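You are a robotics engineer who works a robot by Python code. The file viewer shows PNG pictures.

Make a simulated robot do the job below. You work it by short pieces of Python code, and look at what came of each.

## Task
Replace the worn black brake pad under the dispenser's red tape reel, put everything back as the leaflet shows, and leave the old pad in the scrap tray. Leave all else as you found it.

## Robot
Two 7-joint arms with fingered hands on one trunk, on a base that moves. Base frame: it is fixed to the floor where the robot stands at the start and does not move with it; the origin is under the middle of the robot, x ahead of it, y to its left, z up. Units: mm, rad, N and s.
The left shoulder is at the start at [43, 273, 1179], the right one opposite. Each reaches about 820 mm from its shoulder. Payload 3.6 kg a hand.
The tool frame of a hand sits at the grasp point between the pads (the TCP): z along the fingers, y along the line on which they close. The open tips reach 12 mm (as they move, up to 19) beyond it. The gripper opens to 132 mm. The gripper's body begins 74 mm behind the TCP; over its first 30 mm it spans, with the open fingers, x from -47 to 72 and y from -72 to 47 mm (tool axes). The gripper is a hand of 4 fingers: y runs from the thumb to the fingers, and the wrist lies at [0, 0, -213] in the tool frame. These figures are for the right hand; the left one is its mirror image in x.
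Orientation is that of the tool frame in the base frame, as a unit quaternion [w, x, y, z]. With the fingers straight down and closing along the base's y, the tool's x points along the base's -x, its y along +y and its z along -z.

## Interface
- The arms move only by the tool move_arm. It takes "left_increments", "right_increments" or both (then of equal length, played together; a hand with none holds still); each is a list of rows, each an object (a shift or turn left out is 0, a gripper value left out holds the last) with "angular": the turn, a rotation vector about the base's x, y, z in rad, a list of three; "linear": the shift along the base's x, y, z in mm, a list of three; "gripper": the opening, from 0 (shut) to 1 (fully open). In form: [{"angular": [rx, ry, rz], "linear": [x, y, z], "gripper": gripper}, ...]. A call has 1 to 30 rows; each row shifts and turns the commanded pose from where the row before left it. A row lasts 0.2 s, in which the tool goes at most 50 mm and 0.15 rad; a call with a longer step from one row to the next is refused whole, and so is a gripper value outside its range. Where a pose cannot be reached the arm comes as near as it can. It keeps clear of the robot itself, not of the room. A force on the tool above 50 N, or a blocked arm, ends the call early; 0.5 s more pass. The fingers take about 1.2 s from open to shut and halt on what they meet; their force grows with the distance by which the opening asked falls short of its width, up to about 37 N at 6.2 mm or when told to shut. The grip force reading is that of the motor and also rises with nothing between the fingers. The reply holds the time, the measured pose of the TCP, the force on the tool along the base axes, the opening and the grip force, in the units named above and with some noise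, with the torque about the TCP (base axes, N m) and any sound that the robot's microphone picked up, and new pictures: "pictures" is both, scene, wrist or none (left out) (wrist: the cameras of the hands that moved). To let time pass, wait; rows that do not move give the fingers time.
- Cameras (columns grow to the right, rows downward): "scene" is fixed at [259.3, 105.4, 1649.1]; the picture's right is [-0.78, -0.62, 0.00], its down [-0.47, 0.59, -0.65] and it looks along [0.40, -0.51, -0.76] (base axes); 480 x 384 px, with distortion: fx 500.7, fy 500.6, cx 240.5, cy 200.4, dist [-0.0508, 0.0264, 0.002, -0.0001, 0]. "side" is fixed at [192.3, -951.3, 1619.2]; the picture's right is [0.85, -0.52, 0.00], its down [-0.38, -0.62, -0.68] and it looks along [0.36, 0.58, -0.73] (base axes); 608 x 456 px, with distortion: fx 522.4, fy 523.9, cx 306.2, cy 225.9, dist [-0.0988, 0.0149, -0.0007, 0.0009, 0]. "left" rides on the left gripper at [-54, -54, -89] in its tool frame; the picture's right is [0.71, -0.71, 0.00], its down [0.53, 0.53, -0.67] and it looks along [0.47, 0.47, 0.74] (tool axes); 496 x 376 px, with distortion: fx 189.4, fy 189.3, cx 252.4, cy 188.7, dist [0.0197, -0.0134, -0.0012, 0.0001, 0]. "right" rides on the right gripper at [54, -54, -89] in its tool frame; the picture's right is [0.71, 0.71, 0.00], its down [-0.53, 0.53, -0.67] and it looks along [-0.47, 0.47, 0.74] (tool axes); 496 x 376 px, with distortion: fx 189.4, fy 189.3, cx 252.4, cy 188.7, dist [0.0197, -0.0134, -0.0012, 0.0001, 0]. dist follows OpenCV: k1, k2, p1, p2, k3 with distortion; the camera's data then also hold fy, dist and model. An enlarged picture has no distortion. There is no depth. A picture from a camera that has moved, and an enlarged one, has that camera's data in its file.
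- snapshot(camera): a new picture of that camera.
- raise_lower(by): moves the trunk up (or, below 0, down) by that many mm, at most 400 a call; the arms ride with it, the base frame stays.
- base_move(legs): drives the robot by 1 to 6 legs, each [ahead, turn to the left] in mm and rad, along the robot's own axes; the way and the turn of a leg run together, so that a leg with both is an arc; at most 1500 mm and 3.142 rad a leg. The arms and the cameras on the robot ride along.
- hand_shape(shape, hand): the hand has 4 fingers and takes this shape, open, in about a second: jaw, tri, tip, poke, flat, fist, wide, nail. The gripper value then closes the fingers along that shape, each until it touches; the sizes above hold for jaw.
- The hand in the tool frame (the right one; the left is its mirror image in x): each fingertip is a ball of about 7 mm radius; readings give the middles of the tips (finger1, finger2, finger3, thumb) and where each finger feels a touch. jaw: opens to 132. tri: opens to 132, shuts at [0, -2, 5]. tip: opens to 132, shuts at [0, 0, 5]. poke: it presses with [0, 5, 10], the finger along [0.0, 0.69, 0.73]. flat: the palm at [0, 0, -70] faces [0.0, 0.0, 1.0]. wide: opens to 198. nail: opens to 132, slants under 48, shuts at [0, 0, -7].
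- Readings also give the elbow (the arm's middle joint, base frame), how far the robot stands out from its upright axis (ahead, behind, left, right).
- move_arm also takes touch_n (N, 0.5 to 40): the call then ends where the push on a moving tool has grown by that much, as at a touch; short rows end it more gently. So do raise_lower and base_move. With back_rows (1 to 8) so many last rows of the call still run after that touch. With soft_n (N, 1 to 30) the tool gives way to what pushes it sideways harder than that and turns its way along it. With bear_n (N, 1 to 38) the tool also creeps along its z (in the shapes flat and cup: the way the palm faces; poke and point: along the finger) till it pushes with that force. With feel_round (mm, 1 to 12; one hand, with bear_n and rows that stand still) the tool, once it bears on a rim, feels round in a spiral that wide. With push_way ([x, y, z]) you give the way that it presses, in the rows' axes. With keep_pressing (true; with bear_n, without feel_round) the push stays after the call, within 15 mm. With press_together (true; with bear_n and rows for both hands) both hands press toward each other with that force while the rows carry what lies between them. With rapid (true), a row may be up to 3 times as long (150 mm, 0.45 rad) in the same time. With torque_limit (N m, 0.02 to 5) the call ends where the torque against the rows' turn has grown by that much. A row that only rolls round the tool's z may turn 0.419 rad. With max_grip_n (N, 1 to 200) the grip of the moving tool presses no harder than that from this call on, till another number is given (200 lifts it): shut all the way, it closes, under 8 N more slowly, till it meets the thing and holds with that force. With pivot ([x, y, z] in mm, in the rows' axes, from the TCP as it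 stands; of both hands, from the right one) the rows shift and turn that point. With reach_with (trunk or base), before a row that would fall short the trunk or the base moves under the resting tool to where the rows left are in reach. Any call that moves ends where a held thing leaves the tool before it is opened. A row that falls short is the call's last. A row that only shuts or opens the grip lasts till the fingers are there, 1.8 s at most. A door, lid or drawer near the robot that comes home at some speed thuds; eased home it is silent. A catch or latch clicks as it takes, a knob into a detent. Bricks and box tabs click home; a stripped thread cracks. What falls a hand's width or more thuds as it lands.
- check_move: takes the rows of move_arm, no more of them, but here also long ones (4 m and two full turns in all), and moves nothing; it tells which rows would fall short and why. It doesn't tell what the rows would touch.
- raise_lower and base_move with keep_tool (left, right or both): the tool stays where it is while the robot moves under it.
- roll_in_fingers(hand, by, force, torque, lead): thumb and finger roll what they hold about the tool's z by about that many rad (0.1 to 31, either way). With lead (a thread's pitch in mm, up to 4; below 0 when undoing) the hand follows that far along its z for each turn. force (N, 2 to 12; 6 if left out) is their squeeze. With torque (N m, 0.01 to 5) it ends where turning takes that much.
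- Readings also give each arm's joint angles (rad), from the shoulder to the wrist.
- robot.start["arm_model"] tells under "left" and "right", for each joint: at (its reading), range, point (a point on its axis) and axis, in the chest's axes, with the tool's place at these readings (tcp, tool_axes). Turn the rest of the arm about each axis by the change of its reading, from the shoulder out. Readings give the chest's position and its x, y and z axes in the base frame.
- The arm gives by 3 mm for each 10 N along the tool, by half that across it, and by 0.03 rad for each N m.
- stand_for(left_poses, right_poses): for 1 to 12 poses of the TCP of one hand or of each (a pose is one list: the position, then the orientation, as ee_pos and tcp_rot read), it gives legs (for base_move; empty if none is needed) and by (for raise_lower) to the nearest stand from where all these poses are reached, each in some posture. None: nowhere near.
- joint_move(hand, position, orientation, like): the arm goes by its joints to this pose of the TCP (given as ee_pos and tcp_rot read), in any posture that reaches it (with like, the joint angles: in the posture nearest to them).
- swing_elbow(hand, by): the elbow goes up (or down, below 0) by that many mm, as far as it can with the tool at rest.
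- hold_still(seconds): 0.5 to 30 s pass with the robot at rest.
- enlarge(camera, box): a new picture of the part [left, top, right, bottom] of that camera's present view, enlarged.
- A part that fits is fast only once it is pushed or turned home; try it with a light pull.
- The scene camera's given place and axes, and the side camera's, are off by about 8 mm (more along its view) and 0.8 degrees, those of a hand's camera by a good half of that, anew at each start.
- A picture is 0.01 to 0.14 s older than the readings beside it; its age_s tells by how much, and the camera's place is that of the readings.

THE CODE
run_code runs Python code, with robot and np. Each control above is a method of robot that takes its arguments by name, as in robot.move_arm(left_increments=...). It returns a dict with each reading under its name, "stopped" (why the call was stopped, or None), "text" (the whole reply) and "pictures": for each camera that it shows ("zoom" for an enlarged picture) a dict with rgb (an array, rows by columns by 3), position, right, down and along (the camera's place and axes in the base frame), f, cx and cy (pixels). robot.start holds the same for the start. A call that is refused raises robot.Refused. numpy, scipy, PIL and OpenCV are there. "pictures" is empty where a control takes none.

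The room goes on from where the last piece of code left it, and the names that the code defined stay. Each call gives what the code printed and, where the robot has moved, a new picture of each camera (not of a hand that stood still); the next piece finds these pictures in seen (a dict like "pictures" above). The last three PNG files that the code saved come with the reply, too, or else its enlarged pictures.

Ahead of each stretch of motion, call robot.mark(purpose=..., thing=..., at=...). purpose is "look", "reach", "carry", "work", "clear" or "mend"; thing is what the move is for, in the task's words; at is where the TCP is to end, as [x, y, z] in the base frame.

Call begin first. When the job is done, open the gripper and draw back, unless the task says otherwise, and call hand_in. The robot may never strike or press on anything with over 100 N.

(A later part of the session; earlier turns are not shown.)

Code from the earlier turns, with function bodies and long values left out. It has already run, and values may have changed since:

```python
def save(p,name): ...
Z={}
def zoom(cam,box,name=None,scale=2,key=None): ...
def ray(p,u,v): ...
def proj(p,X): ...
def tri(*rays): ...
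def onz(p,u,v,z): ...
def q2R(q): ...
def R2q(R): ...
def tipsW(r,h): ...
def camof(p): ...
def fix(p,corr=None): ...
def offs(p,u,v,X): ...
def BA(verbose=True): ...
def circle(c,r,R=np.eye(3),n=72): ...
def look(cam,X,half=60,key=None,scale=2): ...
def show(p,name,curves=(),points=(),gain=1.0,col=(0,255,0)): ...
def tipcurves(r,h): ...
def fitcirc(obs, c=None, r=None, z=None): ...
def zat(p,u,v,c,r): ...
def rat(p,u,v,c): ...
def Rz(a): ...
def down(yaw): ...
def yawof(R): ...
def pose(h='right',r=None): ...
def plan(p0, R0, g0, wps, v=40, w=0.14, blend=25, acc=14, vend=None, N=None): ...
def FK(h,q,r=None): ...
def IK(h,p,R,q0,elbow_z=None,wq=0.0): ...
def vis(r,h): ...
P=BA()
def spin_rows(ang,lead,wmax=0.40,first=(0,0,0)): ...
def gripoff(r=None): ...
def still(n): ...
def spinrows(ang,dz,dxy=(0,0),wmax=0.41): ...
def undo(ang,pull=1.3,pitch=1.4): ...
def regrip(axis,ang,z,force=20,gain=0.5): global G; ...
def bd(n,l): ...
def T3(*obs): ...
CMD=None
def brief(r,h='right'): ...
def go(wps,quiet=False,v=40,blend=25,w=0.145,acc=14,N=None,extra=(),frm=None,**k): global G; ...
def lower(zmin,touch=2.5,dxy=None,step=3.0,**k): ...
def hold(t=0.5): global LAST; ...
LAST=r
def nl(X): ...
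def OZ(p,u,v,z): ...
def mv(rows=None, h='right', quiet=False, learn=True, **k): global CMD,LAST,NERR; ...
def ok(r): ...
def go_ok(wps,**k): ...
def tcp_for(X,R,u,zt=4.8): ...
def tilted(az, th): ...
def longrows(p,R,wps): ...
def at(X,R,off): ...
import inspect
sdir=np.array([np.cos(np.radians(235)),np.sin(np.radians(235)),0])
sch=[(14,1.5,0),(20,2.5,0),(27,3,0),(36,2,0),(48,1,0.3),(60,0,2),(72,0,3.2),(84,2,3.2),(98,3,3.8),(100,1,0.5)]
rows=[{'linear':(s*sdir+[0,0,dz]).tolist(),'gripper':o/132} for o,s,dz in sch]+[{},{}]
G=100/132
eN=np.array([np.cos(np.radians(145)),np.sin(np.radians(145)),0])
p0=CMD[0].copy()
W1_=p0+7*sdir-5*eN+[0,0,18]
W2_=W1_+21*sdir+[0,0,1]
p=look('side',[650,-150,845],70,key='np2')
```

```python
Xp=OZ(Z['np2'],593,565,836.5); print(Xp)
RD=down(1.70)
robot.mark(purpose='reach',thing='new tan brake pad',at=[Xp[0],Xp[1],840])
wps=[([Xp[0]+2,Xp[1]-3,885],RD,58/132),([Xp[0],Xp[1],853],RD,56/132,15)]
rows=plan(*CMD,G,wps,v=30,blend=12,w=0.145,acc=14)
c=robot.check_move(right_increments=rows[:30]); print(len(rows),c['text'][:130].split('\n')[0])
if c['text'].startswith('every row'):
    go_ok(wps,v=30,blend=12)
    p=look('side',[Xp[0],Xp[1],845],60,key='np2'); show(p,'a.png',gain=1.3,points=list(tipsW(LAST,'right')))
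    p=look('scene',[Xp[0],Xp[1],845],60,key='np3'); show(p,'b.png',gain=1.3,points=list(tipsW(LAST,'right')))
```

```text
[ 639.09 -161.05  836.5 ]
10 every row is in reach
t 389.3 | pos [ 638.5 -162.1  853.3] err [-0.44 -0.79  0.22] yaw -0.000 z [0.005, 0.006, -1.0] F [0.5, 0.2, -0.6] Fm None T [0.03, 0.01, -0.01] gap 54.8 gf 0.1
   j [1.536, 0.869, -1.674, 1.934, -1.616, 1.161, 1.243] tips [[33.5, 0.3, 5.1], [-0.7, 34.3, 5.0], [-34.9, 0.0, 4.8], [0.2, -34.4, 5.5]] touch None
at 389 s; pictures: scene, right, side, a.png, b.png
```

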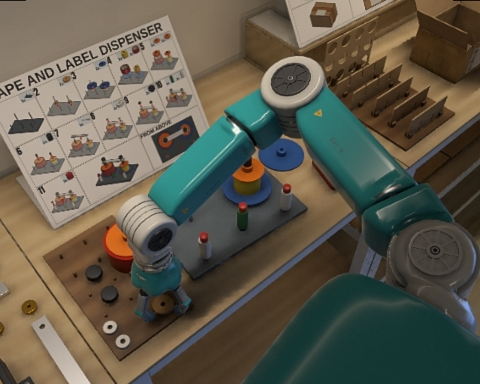

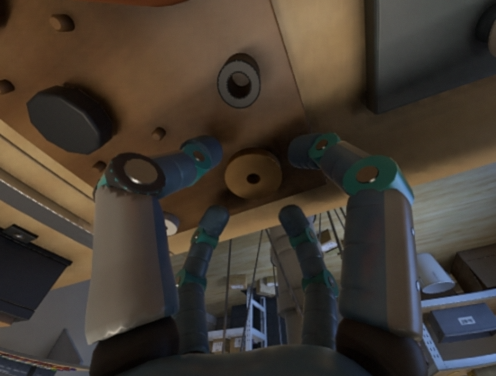

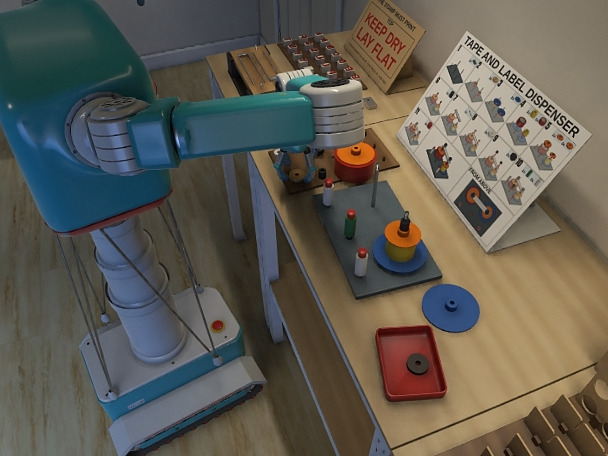

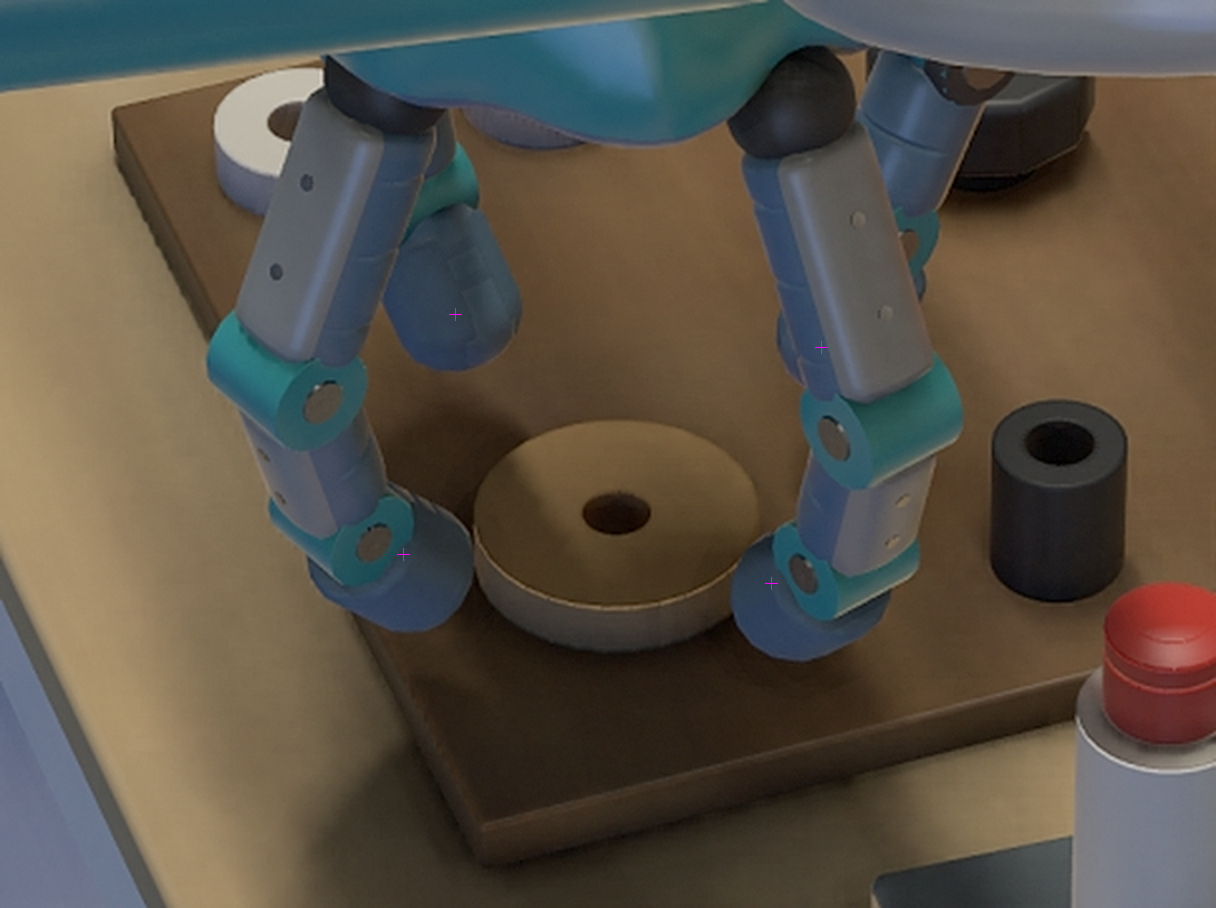

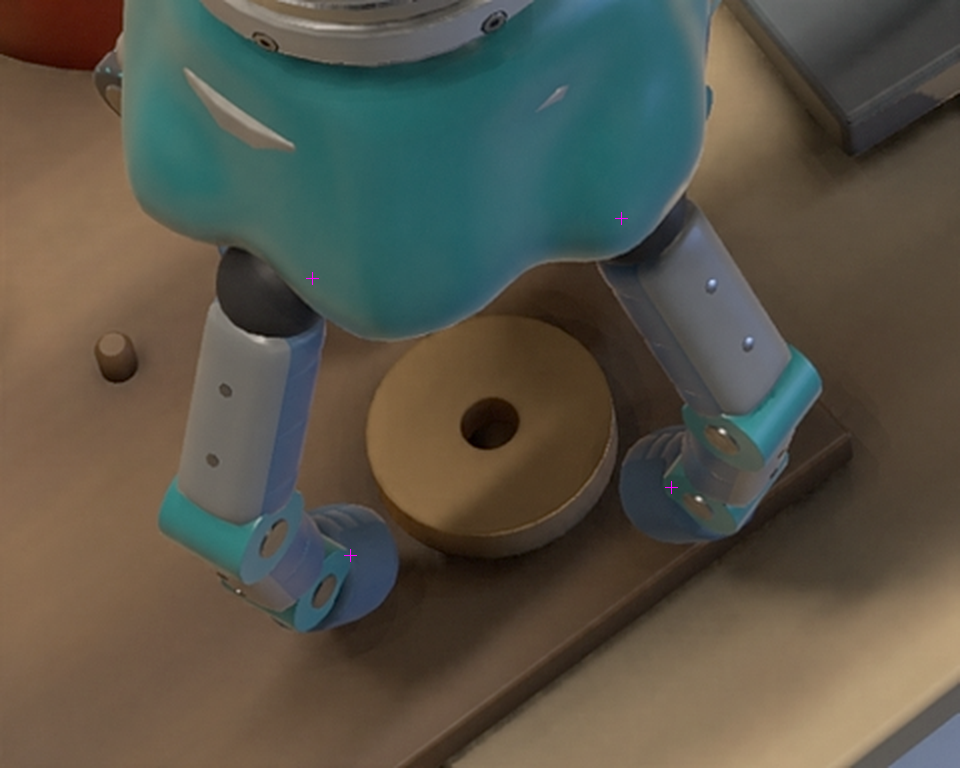

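```python
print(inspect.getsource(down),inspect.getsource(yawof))
RPAD=RD.copy(); RD=np.diag([-1.,1,-1]); print(yawof(RPAD), np.allclose(down(1.70),RPAD))
import dis,types
used=set()
for k,f in list(globals().items()):
    if isinstance(f,types.FunctionType) and f.__globals__ is globals():
        def names(c):
            s=set(i.argval for i in dis.get_instructions(c) if i.opname=='LOAD_GLOBAL')
            for cc in c.co_consts:
                if isinstance(cc,types.CodeType): s|=names(cc)
            return s
        used|=names(f.__code__)
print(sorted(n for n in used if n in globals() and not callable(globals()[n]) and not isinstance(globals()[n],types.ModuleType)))
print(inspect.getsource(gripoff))
print(T3((Z['np2'],616,513),(Z['np3'],490,423)))
```

```text
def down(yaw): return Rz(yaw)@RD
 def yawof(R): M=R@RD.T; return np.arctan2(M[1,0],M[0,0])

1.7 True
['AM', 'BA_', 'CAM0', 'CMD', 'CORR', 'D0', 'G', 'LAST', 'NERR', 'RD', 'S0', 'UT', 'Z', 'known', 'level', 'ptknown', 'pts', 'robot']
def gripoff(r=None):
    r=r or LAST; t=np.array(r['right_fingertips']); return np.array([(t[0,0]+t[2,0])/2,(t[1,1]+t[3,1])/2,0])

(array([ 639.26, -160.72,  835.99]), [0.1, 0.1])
at 389 s; pictures: none, as the robot has not moved
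```

```python
Xp=np.array([639.25,-160.8,836.3])
dxy=Xp[:2]-CMD[0][:2]
r=lower(837,touch=2.0,dxy=dxy,step=2.5)
r=mv([{'linear':[0,0,0.6]},{'gripper':0.0},{}],max_grip_n=12); G=0.0
print(gripoff(), tipsW(r,'right'))
p=look('side',[Xp[0],Xp[1],845],60,key='np2'); show(p,'a.png',gain=1.3)
p=zoom('right',[203,135,303,225],'b.png',key='np4')
```

```text
t 391.2 | pos [ 639.1 -160.8  840.7] err [0. 0. 0.] yaw 1.698 z [0.005, 0.006, -1.0] F [-0.3, 0.0, 1.3] Fm None T [-0.03, 0.0, -0.03] gap 55.6 gf 0.0
   j [1.527, 0.848, -1.702, 1.916, -1.635, 1.133, 1.25] tips [[33.5, 0.3, 5.1], [-0.7, 34.3, 5.0], [-33.9, -0.4, 4.3], [0.2, -34.4, 5.5]] touch [[34.5, 1.8, 12.8], [0.8, 35.0, 13.2], None, None]
   STOP stopped in row 7 (right hand): the force on the tool changed by as much as was asked; the commanded pose now lies on the row's line, as far along as the tool got
t 393.1 | pos [ 639.5 -161.2  840.7] err [ 0.2 -0.2 -0.3] yaw 1.700 z [0.005, 0.006, -1.0] F [0.7, -1.3, -0.3] Fm [0.2, 0.14, 0.56] T [-0.01, -0.01, 0.0] gap 30.8 gf 12.7
   j [1.527, 0.85, -1.702, 1.916, -1.635, 1.133, 1.248] tips [[21.8, -0.2, 4.4], [-0.3, 23.2, 4.6], [-21.7, 0.0, 5.0], [0.3, -20.3, 4.8]] touch [[17.9, -0.7, 4.6], [0.1, 19.0, 5.0], [-16.9, -0.1, 4.4], [0.6, -16.5, 5.0]]
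[0.05 1.45 0.  ] [[ 642.52 -182.77  836.19]
 [ 616.48 -163.85  835.96]
 [ 636.74 -139.65  835.81]
 [ 659.7  -158.86  836.02]]
at 393 s; pictures: scene, right, side, a.png, b.png
```

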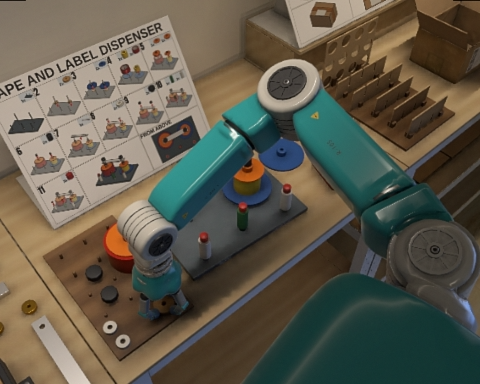

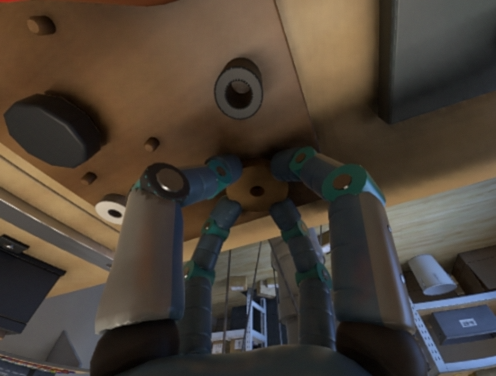

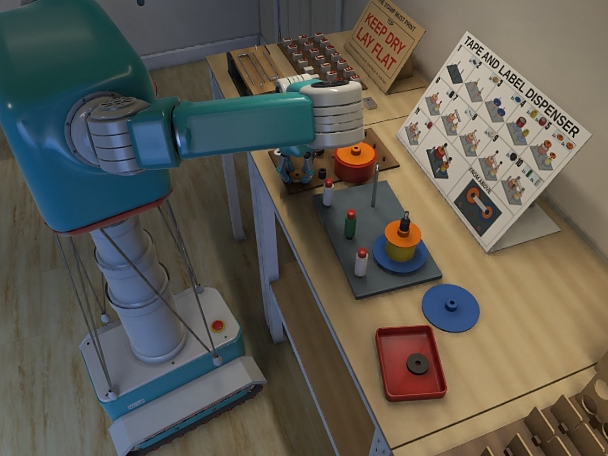

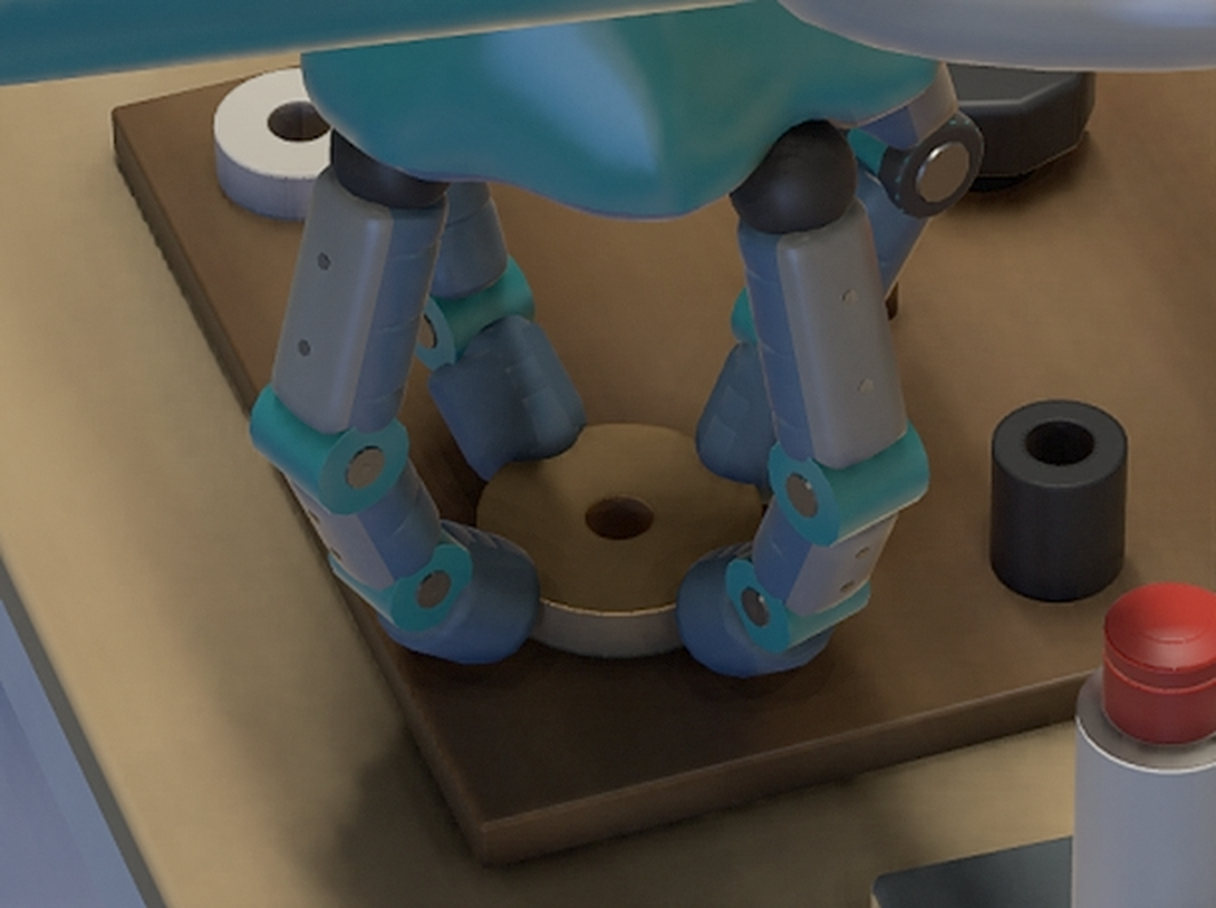

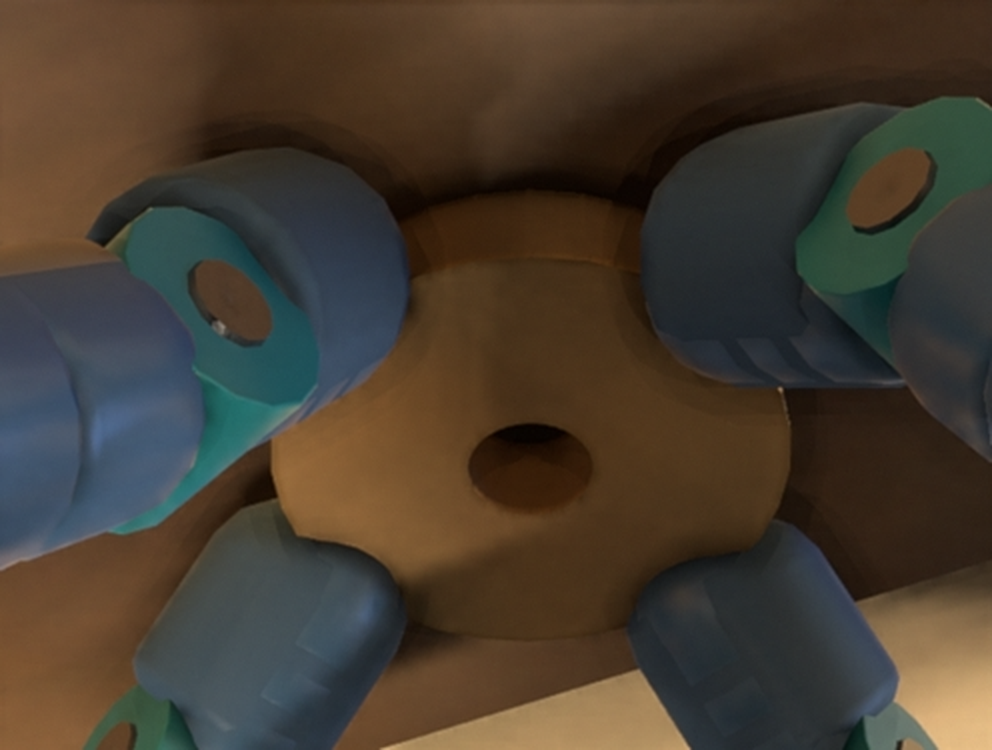

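```python
p,R=pose(); hole=OZ(Z['np2'],619,517,836.3); offH=R.T@(hole-p); print('off by vision',offH,'by tips',gripoff())
offH=np.array([0.2,0.9,0]); PX3=np.array([727.9,-335.7,0])
T=PX3-RPAD@offH; 
robot.mark(purpose='carry',thing='new tan brake pad',at=[T[0],T[1],890])
wps=[(CMD[0]+[0,0,25],None,None,8),(CMD[0]+[5,-10,135],None,None),([T[0]-4,T[1]+8,995],None,None),([T[0],T[1],973],RPAD,None,10)]
go(wps,v=35,blend=[10,45,12],acc=10,extra=[{},{}])
p=look('side',[728,-336,960],40,key='t1'); show(p,'a.png',gain=1.4)
p=look('scene',[728,-336,960],40,key='t2'); show(p,'b.png',gain=1.4)
p=zoom('right',[203,135,303,225],'c.png',key='t3')
```

```text
off by vision [0.72 0.68 4.39] by tips [0.05 1.45 0.  ]
t 396.8 | pos [ 729.4 -335.3  973.2] err [0.42 0.06 0.13] yaw 1.700 z [-0.0, 0.003, -1.0] F [0.9, 0.8, 1.2] Fm [0.12, 0.28, 0.44] T [0.03, -0.01, 0.03] gap 30.8 gf 11.7
   j [1.597, 1.223, -1.553, 1.616, -1.34, 1.391, 0.555] tips [[21.8, -0.2, 4.4], [-0.3, 23.2, 4.6], [-21.7, 0.0, 5.0], [0.3, -20.3, 4.8]] touch [[17.8, 0.0, 5.1], [0.0, 18.4, 5.8], [-16.7, -0.3, 5.2], [-0.3, -16.0, 4.9]]
at 397 s; pictures: scene, right, side, a.png, b.png, c.png
```

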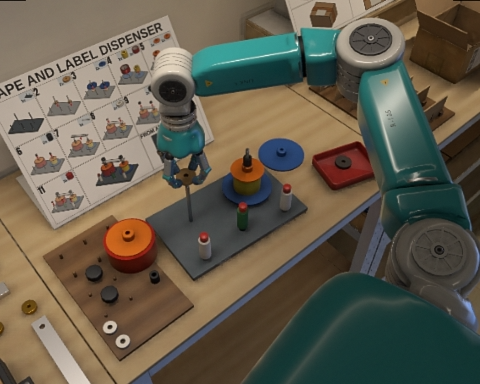

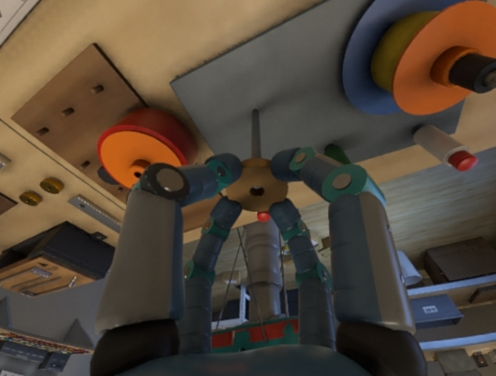

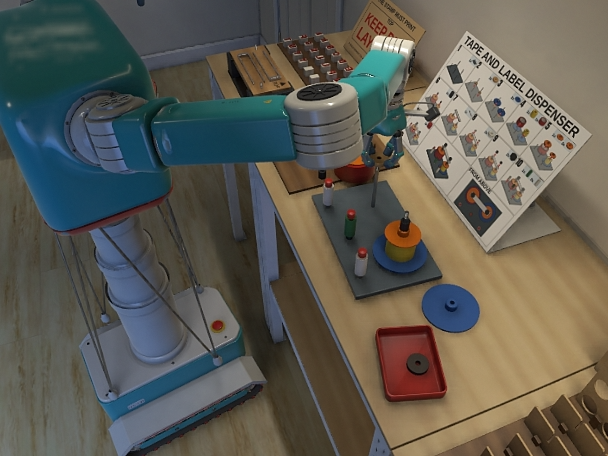

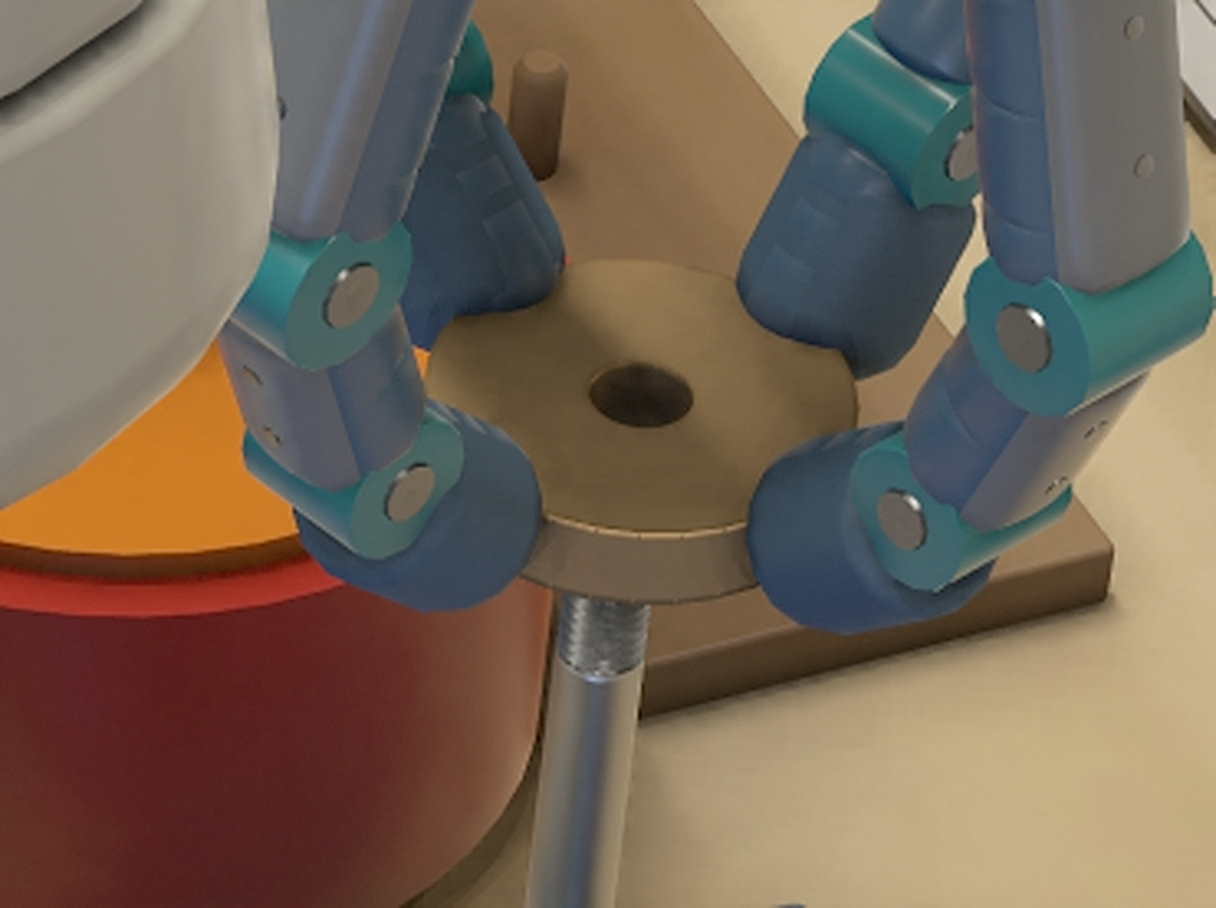

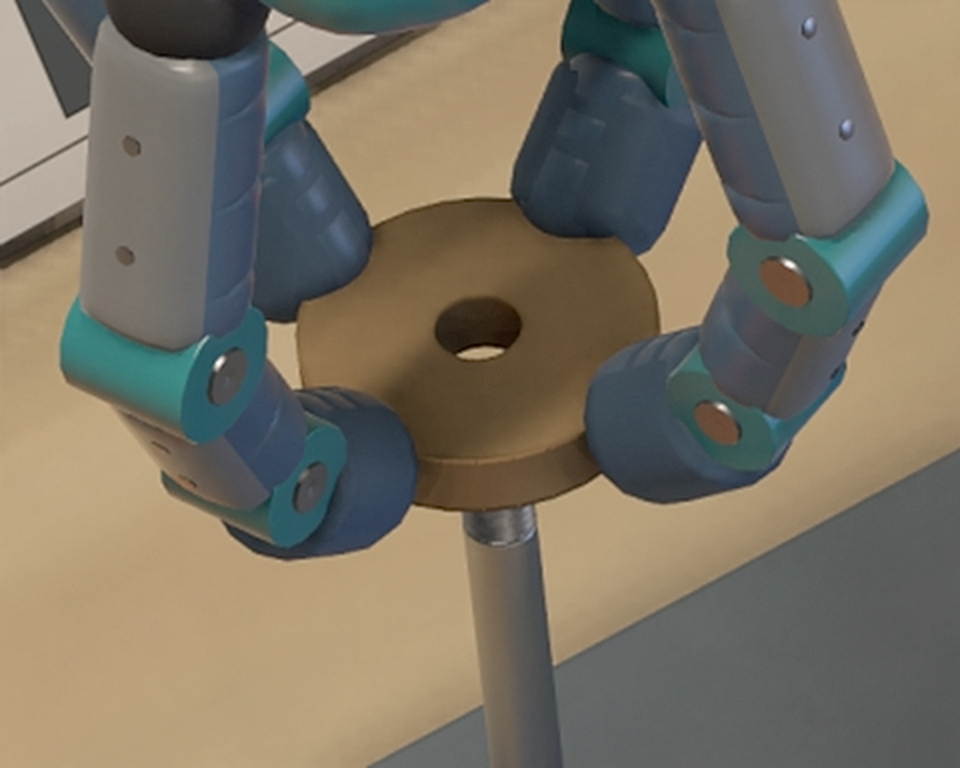

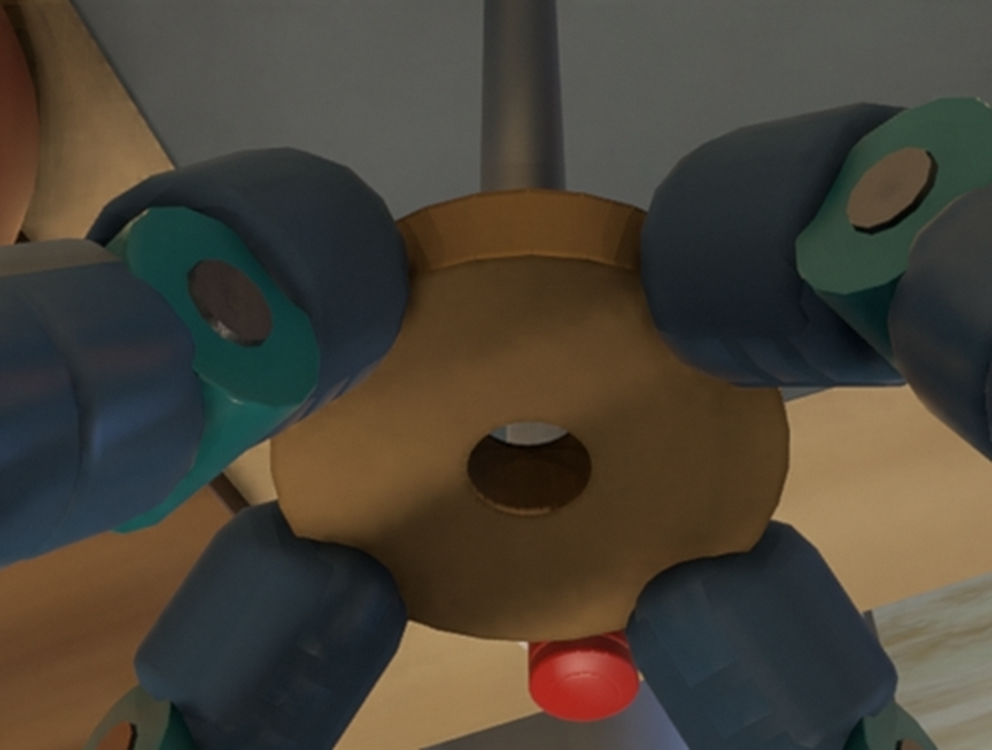

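```python
def axisfit(obs):
    # vertical axis through image points
    A=[];b=[]
    for p,u,v in obs:
        o,d=ray(fix(p),u,v); n=np.array([-d[1],d[0]]); n/=np.linalg.norm(n); A.append(n); b.append(n@o[:2])
    A=np.array(A);b=np.array(b); x=np.linalg.lstsq(A,b,rcond=None)[0]; return x,np.round(A@x-b,2)
print(axisfit([(Z['t1'],600,680),(Z['t1'],571,900),(Z['t2'],502,540),(Z['t2'],525.5,760)]))
print(T3((Z['t1'],641,395),(Z['t2'],478,328)))
```

```text
(array([ 728.47, -336.12]), array([ 0.07, -0.07,  0.09, -0.09]))
(array([ 728.77, -336.44,  968.66]), [0.2, 0.2])
at 397 s; pictures: none, as the robot has not moved
```

```python
rows=[{'linear':[-0.3,0.3,-2]}]+[{'linear':[0,0,-2]}]*7+[{'linear':[0,0,-4.75]}]*14
r=mv(rows,touch_n=4)
p=look('side',[728,-336,890],70,key='t1'); show(p,'a.png',gain=1.4)
p=look('scene',[728,-336,890],70,key='t2'); show(p,'b.png',gain=1.4)
```

```text
t 399.6 | pos [ 729.2 -334.8  950.6] err [0. 0. 0.] yaw 1.700 z [-0.0, 0.003, -1.0] F [-0.1, -0.9, -0.2] Fm None T [0.0, 0.02, -0.02] gap 30.8 gf 12.0
   j [1.557, 1.21, -1.562, 1.623, -1.368, 1.349, 0.567] tips [[21.8, -0.2, 4.4], [0.5, 22.8, 3.4], [-21.7, 0.0, 5.0], [0.3, -20.3, 4.8]] touch [[18.3, -0.2, 4.5], [-0.1, 18.3, 3.8], [-17.6, 0.3, 6.0], [0.2, -16.4, 5.3]]
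   STOP stopped in row 11 (right hand): the force on the tool changed by as much as was asked; the commanded pose now lies on the row's line, as far along as the tool got
at 400 s; pictures: scene, right, side, a.png, b.png
```

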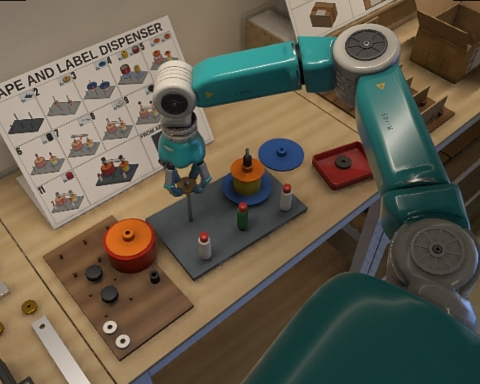

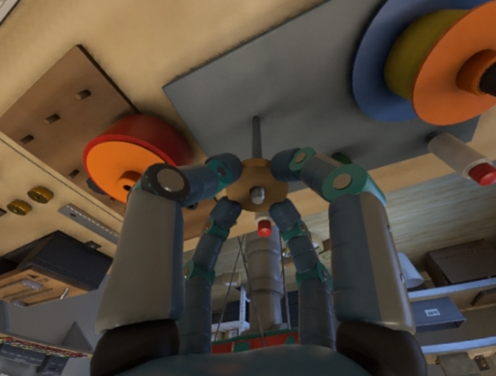

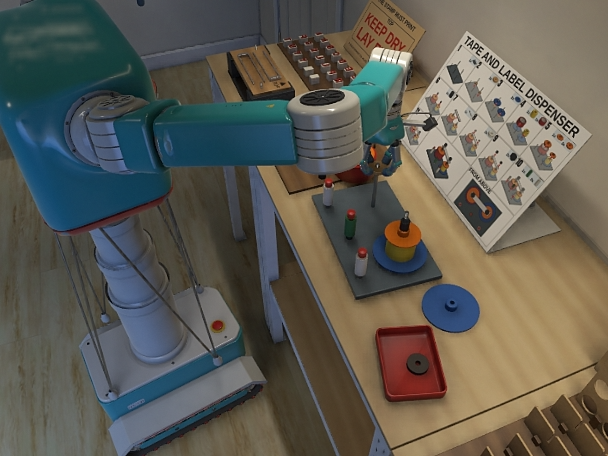

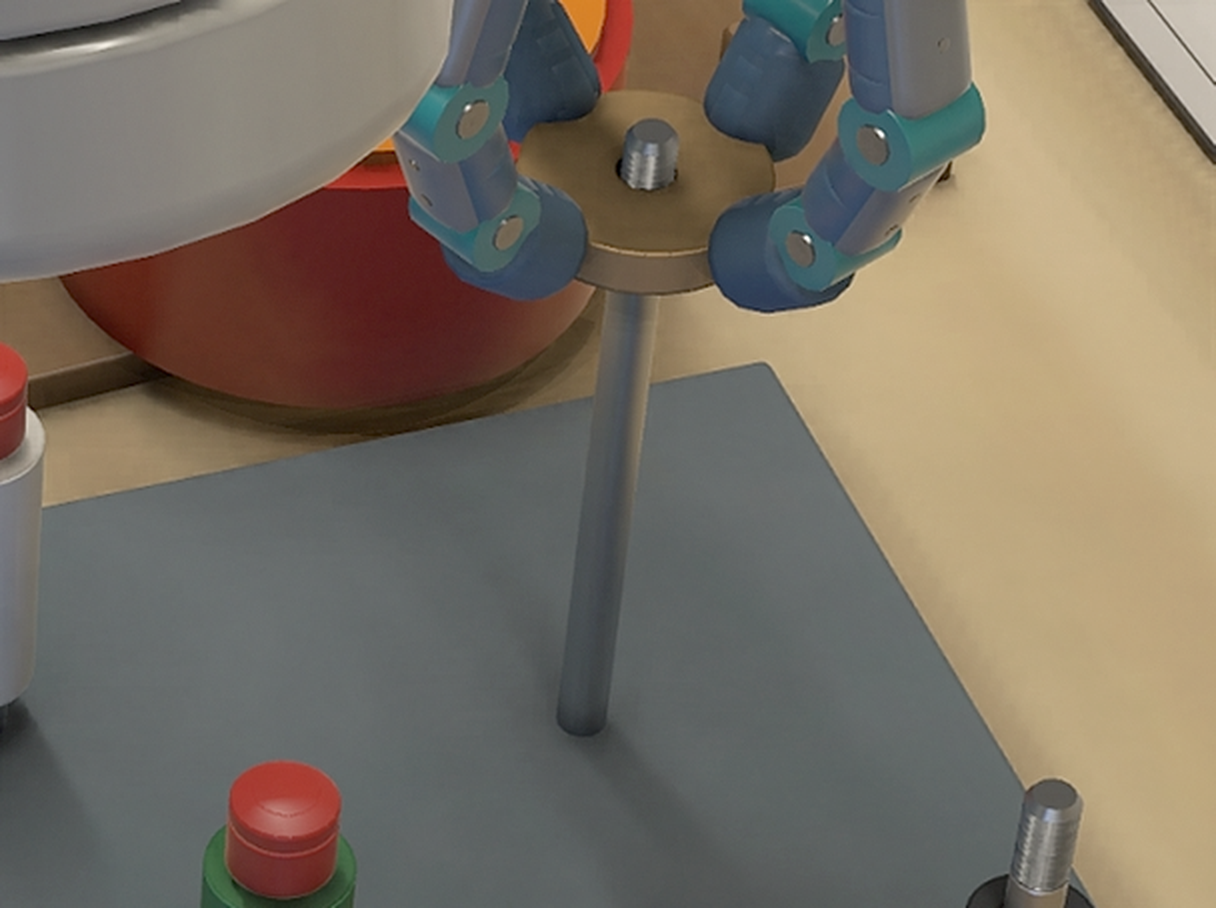

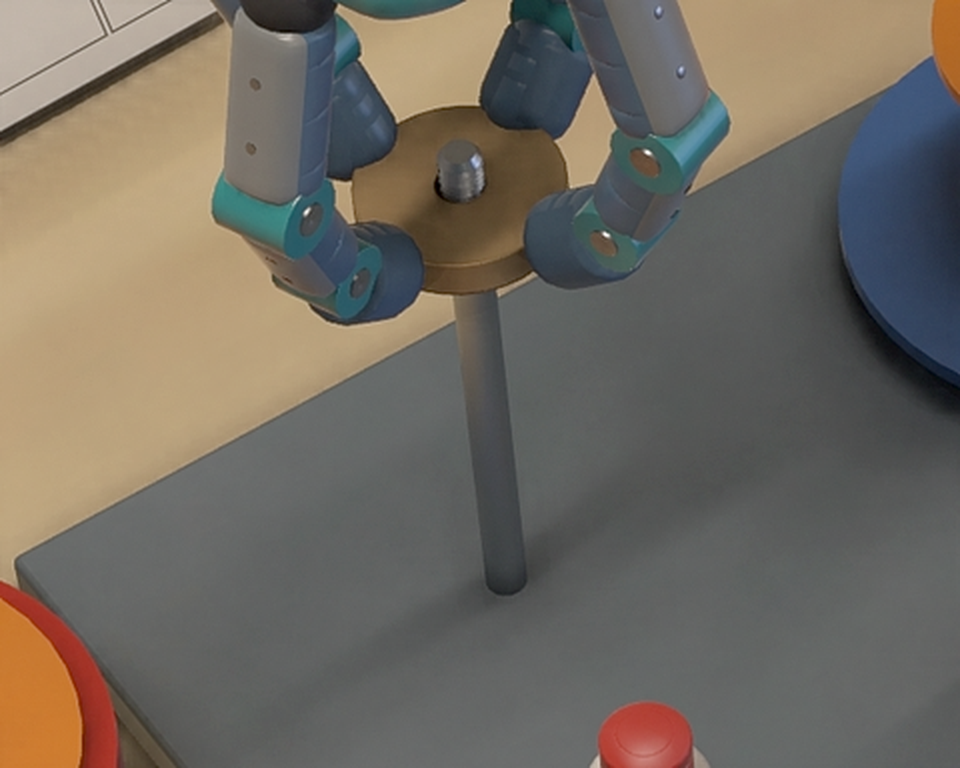

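```python
rows=[{'linear':[0.1,-0.6,-0.5]}]+[{'linear':[0,0,-1.5]}]*3+[{'linear':[0,0,-4.6]}]*12
r=mv(rows,touch_n=5)
p=look('side',[728,-336,890],70,key='t1'); show(p,'a.png',gain=1.4)
p=look('scene',[728,-336,890],70,key='t2'); show(p,'b.png',gain=1.4)
```

```text
t 403.3 | pos [ 730.2 -335.8  890.6] err [ 0.45 -0.2   0.1 ] yaw 1.700 z [0.003, 0.003, -1.0] F [0.6, 0.5, -0.1] Fm None T [0.01, -0.03, -0.01] gap 31.3 gf 12.1
   j [1.454, 1.164, -1.59, 1.606, -1.442, 1.241, 0.579] tips [[20.8, -0.3, 5.0], [0.5, 22.8, 3.4], [-21.7, 0.0, 5.0], [0.3, -20.3, 4.8]] touch [[18.1, -0.2, 4.8], [-0.1, 18.5, 3.5], [-18.3, 0.3, 5.0], [-0.3, -16.6, 4.6]]
at 403 s; pictures: scene, right, side, a.png, b.png
```

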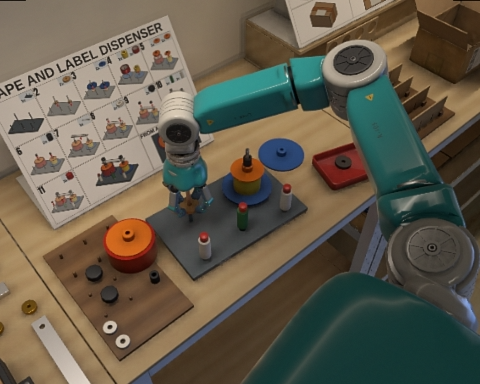

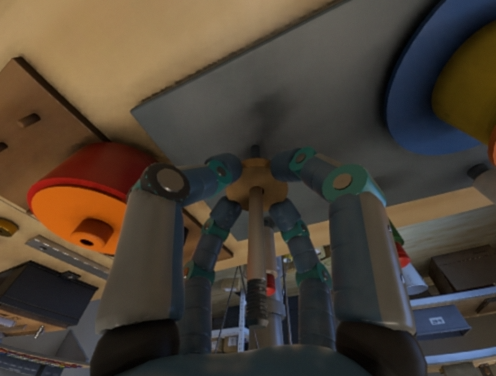

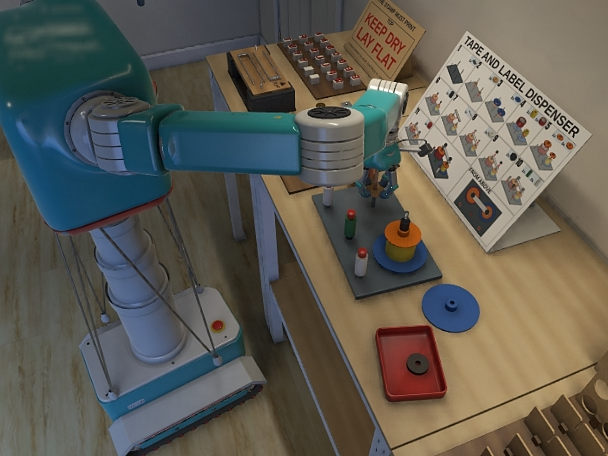

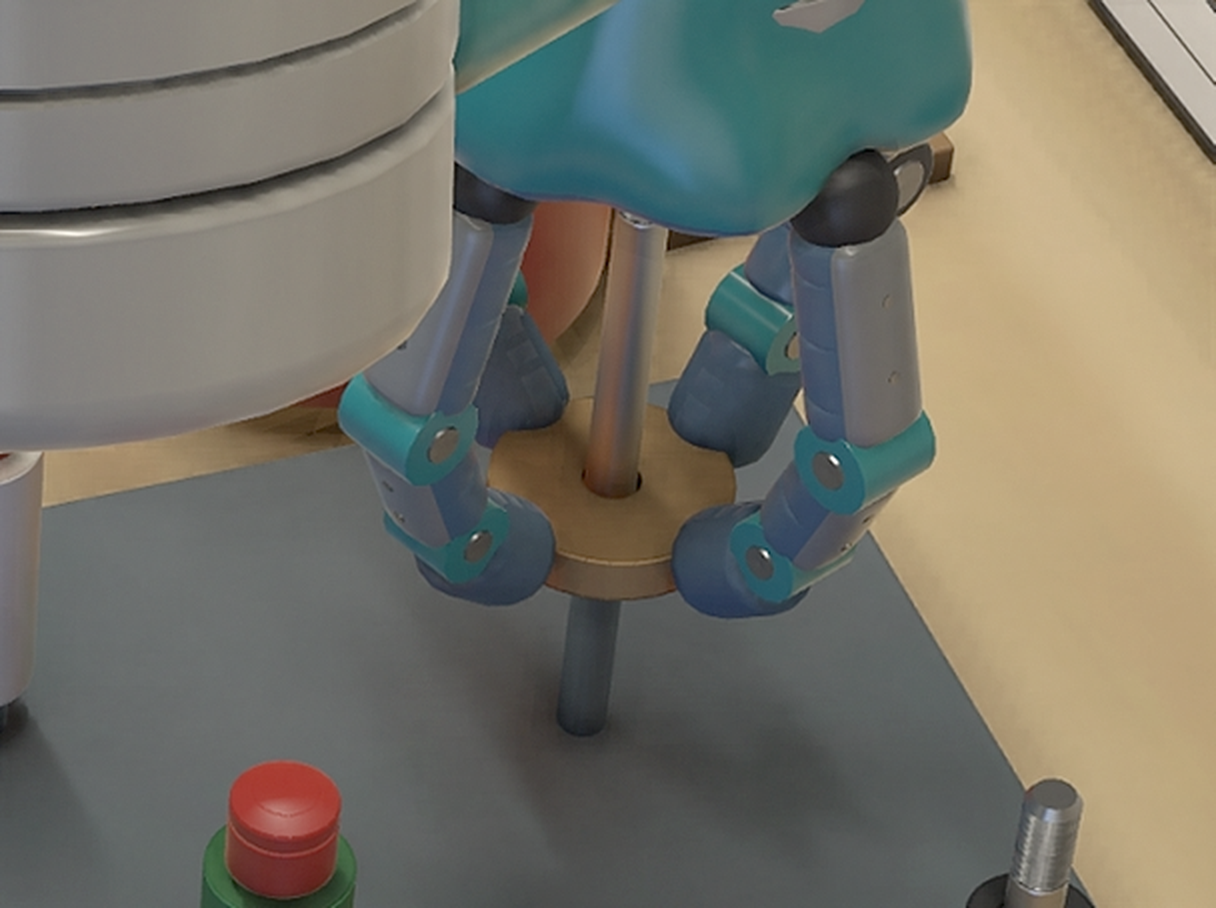

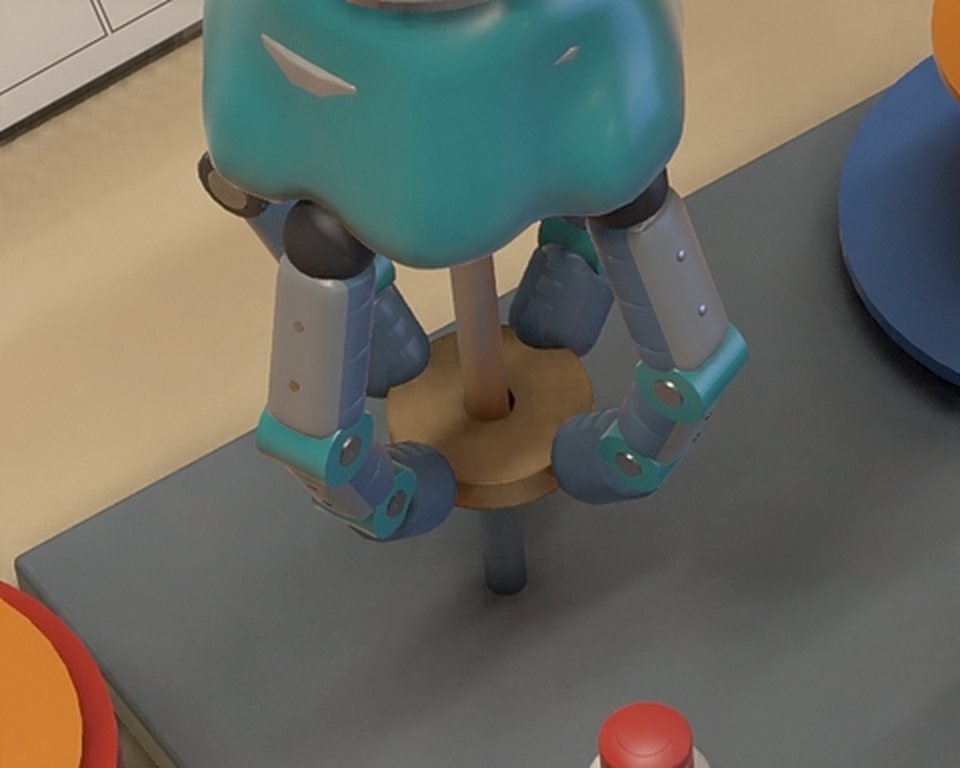

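```python
robot.mark(purpose='clear',thing='new tan brake pad',at=[729,-336,985])
r=mv([{'gripper':50/132}]); G=50/132
print(r['text'].split('clock')[0][:300], [l for l in r['text'].split('\n') if 'sound' in l or 'heard' in l])
p=look('side',[728,-336,860],60,key='t1'); show(p,'a.png',gain=1.4)
p=look('side',[701,-622,835],60,key='d1'); show(p,'b.png',gain=1.4)
p=look('scene',[701,-622,835],60,key='d2'); show(p,'c.png',gain=1.4)
```

```text
t 404.4 | pos [ 730.1 -335.8  890.7] err [ 0.35 -0.2   0.2 ] yaw 1.700 z [0.003, 0.003, -1.0] F [-0.5, -0.3, 0.3] Fm [0.03, 0.0, 0.13] T [-0.02, -0.02, -0.01] gap 50.6 gf 0.1
   j [1.454, 1.164, -1.59, 1.606, -1.442, 1.241, 0.579] tips [[31.2, -0.7, 4.5], [0.9, 30.2, 5.0], [-30.2, -0.3, 4.9], [-0.8, -30.9, 5.0]] touch None
 []
at 404 s; pictures: scene, right, side, a.png, b.png, c.png
```

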